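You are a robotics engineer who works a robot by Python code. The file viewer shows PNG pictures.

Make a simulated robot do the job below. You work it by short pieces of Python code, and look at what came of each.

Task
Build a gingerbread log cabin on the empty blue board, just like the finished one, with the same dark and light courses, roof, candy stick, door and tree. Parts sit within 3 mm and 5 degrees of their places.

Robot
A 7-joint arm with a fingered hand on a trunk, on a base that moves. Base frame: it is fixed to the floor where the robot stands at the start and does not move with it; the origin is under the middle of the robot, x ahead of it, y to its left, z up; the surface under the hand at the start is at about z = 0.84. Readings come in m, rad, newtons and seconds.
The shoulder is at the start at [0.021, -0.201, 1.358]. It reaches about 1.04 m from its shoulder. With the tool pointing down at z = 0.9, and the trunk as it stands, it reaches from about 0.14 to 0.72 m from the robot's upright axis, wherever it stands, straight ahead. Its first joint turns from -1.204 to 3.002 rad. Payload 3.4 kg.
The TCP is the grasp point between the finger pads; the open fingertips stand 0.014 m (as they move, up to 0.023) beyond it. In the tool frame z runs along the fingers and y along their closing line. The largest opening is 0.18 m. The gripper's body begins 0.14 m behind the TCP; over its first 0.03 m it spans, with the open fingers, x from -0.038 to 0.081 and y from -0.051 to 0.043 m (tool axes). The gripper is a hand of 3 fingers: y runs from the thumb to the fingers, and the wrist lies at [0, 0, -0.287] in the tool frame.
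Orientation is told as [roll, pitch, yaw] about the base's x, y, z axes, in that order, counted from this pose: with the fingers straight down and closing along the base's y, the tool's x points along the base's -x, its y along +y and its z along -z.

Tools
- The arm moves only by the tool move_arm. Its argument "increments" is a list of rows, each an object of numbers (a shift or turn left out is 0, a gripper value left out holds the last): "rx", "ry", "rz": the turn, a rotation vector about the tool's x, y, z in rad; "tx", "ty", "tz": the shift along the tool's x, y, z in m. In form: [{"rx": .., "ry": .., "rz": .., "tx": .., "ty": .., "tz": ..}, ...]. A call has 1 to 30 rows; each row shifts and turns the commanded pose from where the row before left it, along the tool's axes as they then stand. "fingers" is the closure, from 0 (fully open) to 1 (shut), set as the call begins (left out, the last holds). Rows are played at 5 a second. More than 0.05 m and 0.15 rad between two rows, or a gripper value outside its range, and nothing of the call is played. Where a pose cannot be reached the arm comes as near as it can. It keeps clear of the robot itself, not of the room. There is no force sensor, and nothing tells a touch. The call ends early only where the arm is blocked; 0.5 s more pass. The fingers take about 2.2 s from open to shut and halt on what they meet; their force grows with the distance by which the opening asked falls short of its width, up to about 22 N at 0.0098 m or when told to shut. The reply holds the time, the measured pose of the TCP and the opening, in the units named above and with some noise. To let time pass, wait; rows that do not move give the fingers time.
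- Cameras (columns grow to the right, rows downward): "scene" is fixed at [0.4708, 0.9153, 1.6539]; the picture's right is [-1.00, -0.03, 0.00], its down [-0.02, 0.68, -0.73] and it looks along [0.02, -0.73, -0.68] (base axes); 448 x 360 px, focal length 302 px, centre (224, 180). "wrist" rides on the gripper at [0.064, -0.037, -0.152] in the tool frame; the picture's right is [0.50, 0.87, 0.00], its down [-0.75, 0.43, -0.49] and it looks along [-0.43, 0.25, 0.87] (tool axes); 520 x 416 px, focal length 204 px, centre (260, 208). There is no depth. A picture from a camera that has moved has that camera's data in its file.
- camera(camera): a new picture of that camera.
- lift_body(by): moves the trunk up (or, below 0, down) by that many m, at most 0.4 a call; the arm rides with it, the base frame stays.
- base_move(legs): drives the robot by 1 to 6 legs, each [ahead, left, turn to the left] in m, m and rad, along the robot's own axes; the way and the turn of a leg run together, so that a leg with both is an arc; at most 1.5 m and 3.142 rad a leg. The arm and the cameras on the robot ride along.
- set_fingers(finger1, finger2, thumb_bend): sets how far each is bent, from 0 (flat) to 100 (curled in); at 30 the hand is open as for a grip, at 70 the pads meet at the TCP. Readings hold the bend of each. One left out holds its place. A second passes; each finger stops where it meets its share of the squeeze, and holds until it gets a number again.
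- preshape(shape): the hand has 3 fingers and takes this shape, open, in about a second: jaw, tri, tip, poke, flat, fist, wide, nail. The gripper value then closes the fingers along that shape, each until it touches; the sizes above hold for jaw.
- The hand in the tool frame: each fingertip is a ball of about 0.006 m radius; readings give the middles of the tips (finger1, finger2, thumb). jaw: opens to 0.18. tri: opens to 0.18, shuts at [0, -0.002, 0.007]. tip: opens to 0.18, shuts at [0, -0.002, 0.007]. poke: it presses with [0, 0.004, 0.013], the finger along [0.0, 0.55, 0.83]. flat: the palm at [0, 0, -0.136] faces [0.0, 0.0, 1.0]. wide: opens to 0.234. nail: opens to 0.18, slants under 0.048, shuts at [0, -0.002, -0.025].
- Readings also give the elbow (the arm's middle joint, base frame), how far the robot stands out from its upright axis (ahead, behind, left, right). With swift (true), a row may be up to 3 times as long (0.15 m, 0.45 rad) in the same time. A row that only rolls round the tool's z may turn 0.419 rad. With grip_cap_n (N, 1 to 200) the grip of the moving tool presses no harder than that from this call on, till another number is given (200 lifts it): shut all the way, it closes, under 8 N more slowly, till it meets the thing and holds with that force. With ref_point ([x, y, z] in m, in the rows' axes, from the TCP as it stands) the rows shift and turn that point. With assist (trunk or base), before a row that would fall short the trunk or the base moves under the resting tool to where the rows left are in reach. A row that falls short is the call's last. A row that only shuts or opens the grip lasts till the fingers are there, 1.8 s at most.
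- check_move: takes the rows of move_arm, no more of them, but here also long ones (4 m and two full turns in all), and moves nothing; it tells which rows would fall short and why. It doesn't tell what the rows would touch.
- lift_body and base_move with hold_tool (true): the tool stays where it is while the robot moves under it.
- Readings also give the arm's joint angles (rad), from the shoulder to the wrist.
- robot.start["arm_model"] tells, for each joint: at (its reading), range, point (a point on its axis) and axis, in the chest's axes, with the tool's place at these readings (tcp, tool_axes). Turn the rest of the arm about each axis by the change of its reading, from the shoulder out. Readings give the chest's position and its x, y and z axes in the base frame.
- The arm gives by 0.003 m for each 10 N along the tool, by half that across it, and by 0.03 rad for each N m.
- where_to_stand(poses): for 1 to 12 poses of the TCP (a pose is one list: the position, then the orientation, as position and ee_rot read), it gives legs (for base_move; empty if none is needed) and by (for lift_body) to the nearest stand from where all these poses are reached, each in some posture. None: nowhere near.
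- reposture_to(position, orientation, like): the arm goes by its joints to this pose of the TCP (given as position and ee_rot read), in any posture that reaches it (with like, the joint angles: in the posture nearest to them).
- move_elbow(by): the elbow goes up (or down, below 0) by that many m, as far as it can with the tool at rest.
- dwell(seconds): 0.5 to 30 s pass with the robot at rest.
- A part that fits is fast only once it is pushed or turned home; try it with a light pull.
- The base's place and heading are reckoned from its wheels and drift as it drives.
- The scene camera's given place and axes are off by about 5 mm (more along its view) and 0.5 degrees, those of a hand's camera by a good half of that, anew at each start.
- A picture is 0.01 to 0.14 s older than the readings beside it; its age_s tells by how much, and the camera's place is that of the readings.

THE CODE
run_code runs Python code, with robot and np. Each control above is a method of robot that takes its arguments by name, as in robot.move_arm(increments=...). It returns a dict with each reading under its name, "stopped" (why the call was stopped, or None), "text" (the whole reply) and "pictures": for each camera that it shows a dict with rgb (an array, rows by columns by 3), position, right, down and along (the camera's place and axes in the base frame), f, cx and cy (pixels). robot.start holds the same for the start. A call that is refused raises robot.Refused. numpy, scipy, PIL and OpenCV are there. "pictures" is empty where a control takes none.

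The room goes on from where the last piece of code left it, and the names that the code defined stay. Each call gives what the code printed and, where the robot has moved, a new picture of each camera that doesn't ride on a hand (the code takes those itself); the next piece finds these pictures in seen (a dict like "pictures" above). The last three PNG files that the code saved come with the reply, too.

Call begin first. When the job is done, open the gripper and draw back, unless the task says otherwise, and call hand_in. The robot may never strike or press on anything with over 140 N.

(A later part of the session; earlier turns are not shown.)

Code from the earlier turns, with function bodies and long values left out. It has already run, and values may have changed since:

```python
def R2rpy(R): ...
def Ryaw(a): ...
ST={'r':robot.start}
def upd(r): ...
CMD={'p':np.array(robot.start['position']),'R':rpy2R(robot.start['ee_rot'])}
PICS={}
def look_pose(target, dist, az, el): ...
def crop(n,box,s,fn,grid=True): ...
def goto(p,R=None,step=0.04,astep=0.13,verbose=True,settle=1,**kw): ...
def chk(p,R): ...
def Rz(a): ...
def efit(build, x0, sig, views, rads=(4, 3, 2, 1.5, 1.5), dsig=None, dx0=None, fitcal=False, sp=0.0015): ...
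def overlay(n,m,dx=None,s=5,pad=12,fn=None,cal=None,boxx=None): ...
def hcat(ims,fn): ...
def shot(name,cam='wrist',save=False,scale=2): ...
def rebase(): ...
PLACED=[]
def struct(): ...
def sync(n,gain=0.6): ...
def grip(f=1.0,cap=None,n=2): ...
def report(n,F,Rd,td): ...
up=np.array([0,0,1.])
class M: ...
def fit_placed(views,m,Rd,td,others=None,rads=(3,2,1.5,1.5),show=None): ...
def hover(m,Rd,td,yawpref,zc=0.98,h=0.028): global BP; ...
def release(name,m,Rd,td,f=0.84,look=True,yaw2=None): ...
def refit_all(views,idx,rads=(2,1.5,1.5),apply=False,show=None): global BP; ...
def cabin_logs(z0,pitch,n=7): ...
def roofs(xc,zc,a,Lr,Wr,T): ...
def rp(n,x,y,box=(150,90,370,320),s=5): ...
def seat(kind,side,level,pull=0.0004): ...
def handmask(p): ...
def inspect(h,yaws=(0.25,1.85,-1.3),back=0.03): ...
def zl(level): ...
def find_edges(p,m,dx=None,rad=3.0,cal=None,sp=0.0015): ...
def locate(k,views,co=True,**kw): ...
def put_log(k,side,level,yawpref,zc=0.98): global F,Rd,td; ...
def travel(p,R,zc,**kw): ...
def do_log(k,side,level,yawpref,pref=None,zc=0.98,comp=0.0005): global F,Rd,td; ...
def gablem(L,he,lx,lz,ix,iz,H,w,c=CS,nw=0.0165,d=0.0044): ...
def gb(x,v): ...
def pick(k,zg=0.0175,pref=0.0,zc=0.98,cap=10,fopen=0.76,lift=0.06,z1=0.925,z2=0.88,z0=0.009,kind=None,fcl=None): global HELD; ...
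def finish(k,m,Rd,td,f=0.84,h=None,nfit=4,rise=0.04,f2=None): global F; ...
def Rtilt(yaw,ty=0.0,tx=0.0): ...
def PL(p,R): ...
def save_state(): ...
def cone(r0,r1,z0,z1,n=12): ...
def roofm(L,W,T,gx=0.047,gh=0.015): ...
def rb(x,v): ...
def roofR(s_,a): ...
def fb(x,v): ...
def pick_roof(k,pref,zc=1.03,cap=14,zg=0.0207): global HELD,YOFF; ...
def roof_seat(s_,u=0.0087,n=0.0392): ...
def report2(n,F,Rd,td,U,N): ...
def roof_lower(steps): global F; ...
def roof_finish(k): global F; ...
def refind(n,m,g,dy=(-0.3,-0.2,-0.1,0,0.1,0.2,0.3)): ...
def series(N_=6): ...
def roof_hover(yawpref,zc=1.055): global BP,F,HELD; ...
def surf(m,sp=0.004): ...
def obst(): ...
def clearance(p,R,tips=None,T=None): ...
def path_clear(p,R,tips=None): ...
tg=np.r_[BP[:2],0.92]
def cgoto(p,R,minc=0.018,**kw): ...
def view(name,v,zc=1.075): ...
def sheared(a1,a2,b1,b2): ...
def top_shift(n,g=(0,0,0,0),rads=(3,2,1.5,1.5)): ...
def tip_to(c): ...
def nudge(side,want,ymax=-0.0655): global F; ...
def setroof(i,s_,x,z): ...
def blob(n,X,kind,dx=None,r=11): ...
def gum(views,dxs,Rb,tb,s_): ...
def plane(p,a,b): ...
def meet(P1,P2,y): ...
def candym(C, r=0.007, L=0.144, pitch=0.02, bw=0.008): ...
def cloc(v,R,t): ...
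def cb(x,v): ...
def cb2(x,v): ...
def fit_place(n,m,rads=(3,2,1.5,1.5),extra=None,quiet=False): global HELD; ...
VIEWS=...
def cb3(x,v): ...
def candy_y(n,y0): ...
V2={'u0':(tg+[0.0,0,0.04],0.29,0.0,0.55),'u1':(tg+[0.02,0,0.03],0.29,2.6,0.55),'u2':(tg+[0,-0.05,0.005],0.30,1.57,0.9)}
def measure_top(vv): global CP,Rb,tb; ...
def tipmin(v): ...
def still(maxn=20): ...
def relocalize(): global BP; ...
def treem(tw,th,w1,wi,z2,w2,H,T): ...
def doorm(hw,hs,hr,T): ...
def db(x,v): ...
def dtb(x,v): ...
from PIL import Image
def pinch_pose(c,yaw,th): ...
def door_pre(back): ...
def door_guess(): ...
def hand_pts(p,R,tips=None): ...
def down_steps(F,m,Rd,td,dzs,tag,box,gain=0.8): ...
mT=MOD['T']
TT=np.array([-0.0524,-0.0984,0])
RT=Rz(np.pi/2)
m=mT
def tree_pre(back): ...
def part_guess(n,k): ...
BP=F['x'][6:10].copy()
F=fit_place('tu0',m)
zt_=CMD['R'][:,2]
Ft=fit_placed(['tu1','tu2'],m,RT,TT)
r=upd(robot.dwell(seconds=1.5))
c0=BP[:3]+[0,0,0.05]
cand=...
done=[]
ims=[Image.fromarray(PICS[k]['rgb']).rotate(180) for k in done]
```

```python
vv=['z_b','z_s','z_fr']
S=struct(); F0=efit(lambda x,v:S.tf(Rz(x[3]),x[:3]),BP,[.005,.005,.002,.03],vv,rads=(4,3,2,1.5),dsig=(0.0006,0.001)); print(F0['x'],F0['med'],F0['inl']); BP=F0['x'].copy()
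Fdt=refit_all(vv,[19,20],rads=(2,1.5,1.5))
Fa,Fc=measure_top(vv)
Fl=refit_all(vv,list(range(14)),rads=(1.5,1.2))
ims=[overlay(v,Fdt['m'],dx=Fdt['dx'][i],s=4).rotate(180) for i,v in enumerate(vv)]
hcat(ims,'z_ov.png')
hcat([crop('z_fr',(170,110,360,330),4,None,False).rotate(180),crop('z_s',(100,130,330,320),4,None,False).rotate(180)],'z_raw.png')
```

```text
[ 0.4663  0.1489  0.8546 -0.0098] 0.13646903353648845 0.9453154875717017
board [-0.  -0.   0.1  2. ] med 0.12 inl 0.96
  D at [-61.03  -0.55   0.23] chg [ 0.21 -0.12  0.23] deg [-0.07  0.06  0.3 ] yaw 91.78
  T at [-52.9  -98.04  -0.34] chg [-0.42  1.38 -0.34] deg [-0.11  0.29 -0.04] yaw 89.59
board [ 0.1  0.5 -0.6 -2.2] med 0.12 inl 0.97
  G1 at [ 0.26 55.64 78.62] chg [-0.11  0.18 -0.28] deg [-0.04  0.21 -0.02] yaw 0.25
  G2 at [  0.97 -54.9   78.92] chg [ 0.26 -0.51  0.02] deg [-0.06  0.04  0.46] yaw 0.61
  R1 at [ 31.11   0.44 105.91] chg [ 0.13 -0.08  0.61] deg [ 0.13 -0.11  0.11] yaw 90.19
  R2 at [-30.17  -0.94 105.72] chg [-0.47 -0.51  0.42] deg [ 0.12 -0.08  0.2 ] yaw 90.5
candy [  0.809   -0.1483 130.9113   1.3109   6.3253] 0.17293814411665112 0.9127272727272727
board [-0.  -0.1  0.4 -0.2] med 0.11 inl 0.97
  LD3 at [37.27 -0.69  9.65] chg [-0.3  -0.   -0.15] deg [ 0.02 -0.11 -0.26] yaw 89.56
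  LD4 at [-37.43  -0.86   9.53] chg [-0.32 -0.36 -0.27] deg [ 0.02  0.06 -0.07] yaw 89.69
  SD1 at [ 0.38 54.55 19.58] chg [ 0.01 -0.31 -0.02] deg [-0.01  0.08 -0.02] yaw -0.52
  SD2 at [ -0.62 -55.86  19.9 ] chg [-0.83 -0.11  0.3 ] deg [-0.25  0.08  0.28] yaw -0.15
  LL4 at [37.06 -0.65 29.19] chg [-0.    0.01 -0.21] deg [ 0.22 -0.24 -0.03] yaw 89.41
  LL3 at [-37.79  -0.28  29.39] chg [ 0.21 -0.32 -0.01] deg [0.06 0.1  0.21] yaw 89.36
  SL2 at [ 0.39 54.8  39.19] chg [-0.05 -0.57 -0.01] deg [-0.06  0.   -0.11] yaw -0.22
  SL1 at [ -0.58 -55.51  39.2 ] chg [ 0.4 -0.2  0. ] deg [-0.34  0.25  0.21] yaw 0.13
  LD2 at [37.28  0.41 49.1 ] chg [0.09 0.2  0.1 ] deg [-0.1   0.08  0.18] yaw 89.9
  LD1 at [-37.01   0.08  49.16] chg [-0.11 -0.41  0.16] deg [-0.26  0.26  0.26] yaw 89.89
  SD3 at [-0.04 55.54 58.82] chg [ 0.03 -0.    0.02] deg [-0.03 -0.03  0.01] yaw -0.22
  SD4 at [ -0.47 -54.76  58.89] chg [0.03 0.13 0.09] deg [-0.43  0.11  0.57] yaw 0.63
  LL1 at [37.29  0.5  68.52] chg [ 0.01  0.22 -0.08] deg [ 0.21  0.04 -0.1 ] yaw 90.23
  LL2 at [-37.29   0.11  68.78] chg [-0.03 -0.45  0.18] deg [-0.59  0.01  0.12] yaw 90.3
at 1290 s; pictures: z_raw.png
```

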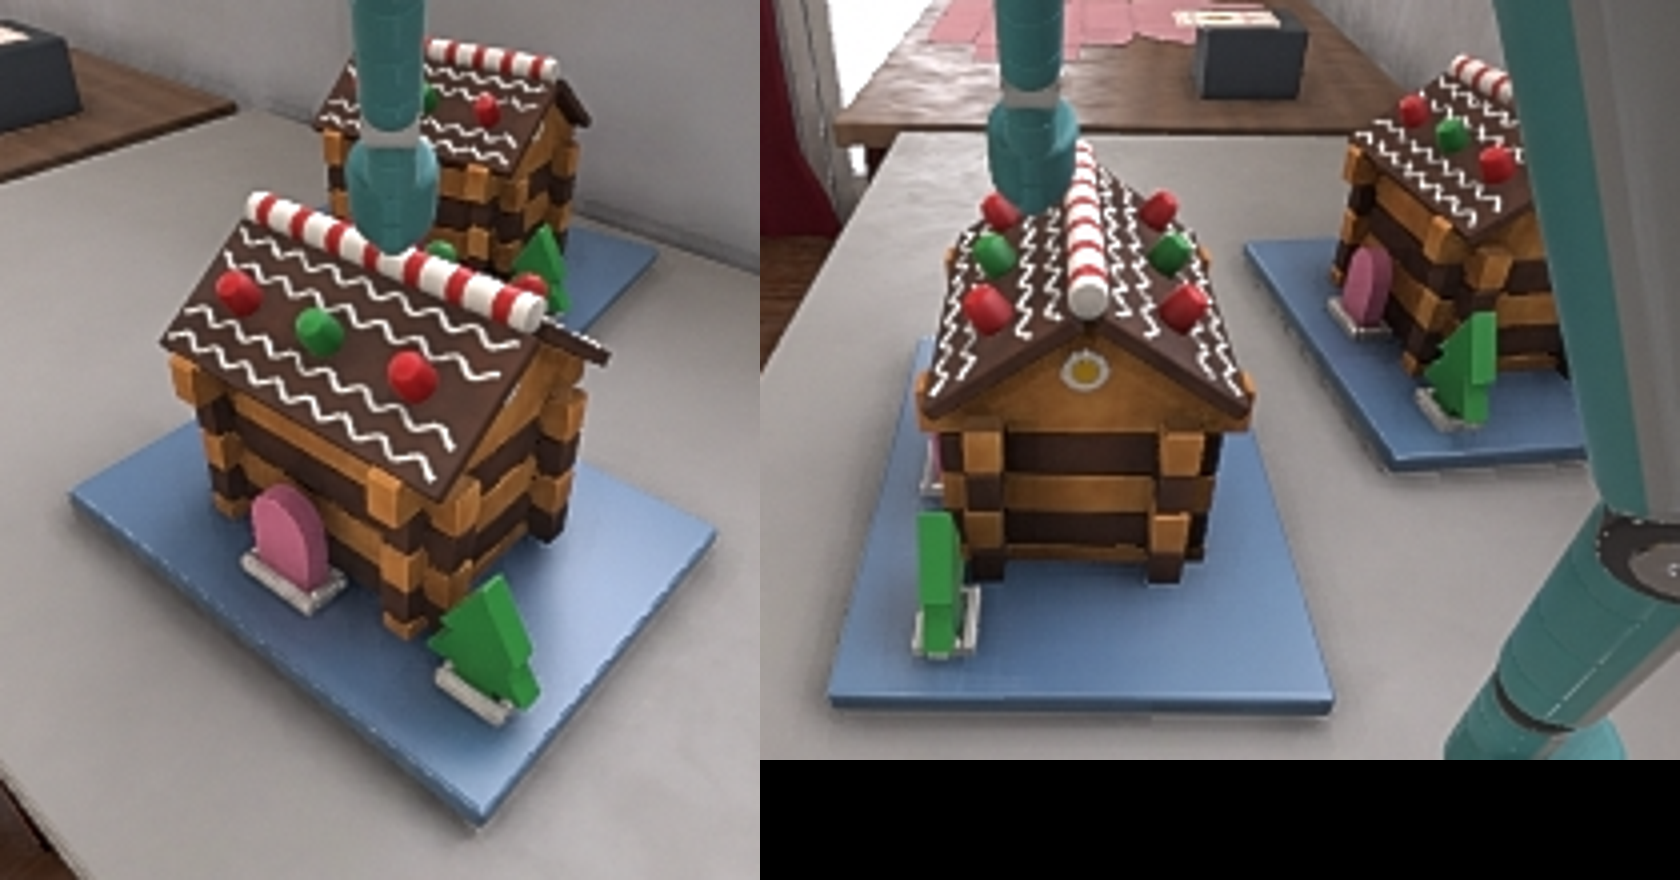

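```python
OB=obst()
cgoto(np.array([0.40,-0.2,1.12]),Ryaw(0.6),step=0.03,settle=3,fingers=0.0)
r=upd(robot.dwell(seconds=5)); print(r['position'],r['width'],r['fingertips'])
acc=[]
for i in range(6): acc.append(robot.camera(camera='scene')['pictures']['scene']['rgb'].astype(float))
im=Image.fromarray(np.mean(acc,0).astype(np.uint8))
im.crop((115,140,275,275)).resize((1280,1080),Image.LANCZOS).save('final_scene.png')
shot('z_end'); Image.fromarray(PICS['z_end']['rgb']).rotate(180).resize((1040,832),Image.LANCZOS).save('final_wrist.png')
```

```text
[0.4002, -0.2009, 1.1199] 0.1798 [[0.0843, 0.0493, 0.0079], [-0.083, 0.0475, 0.0082], [-0.0003, -0.0971, 0.008]]
at 1297 s; pictures: scene, final_scene.png, final_wrist.png
```

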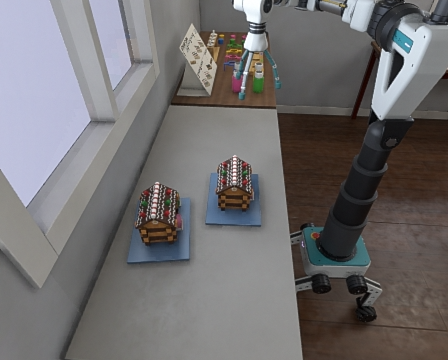

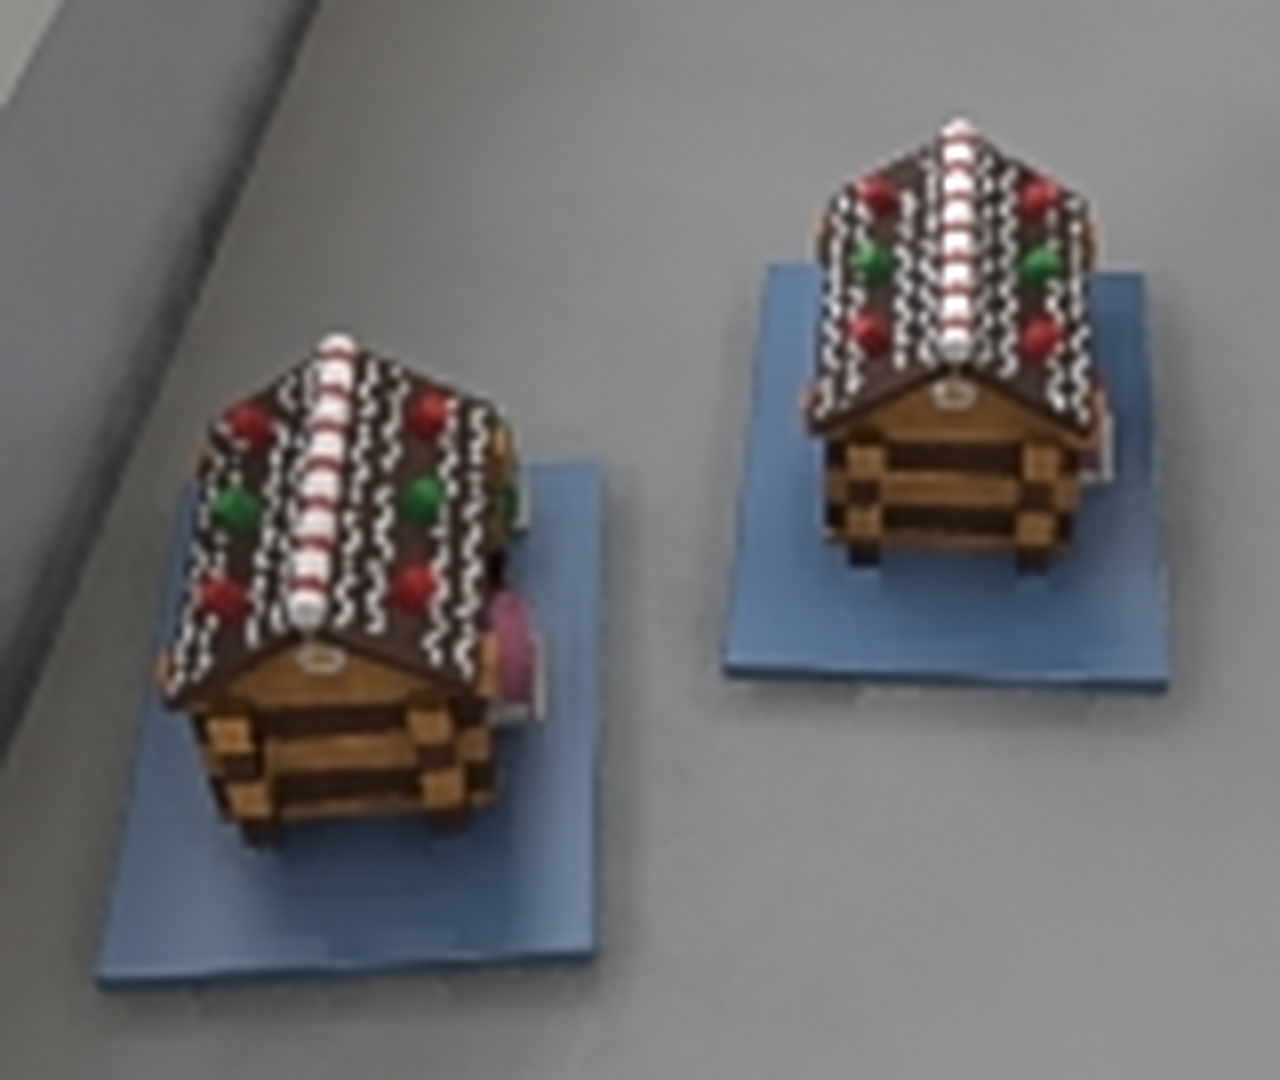

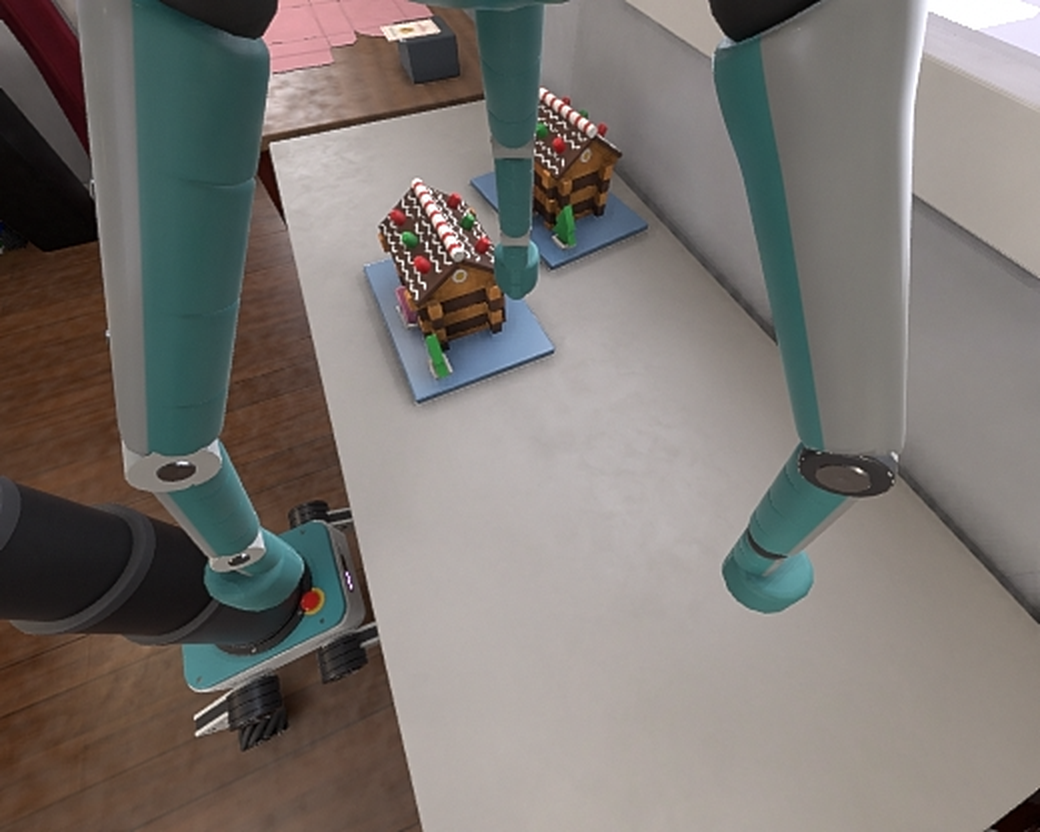

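Request:
hand_in()

```text
Handed in.
```

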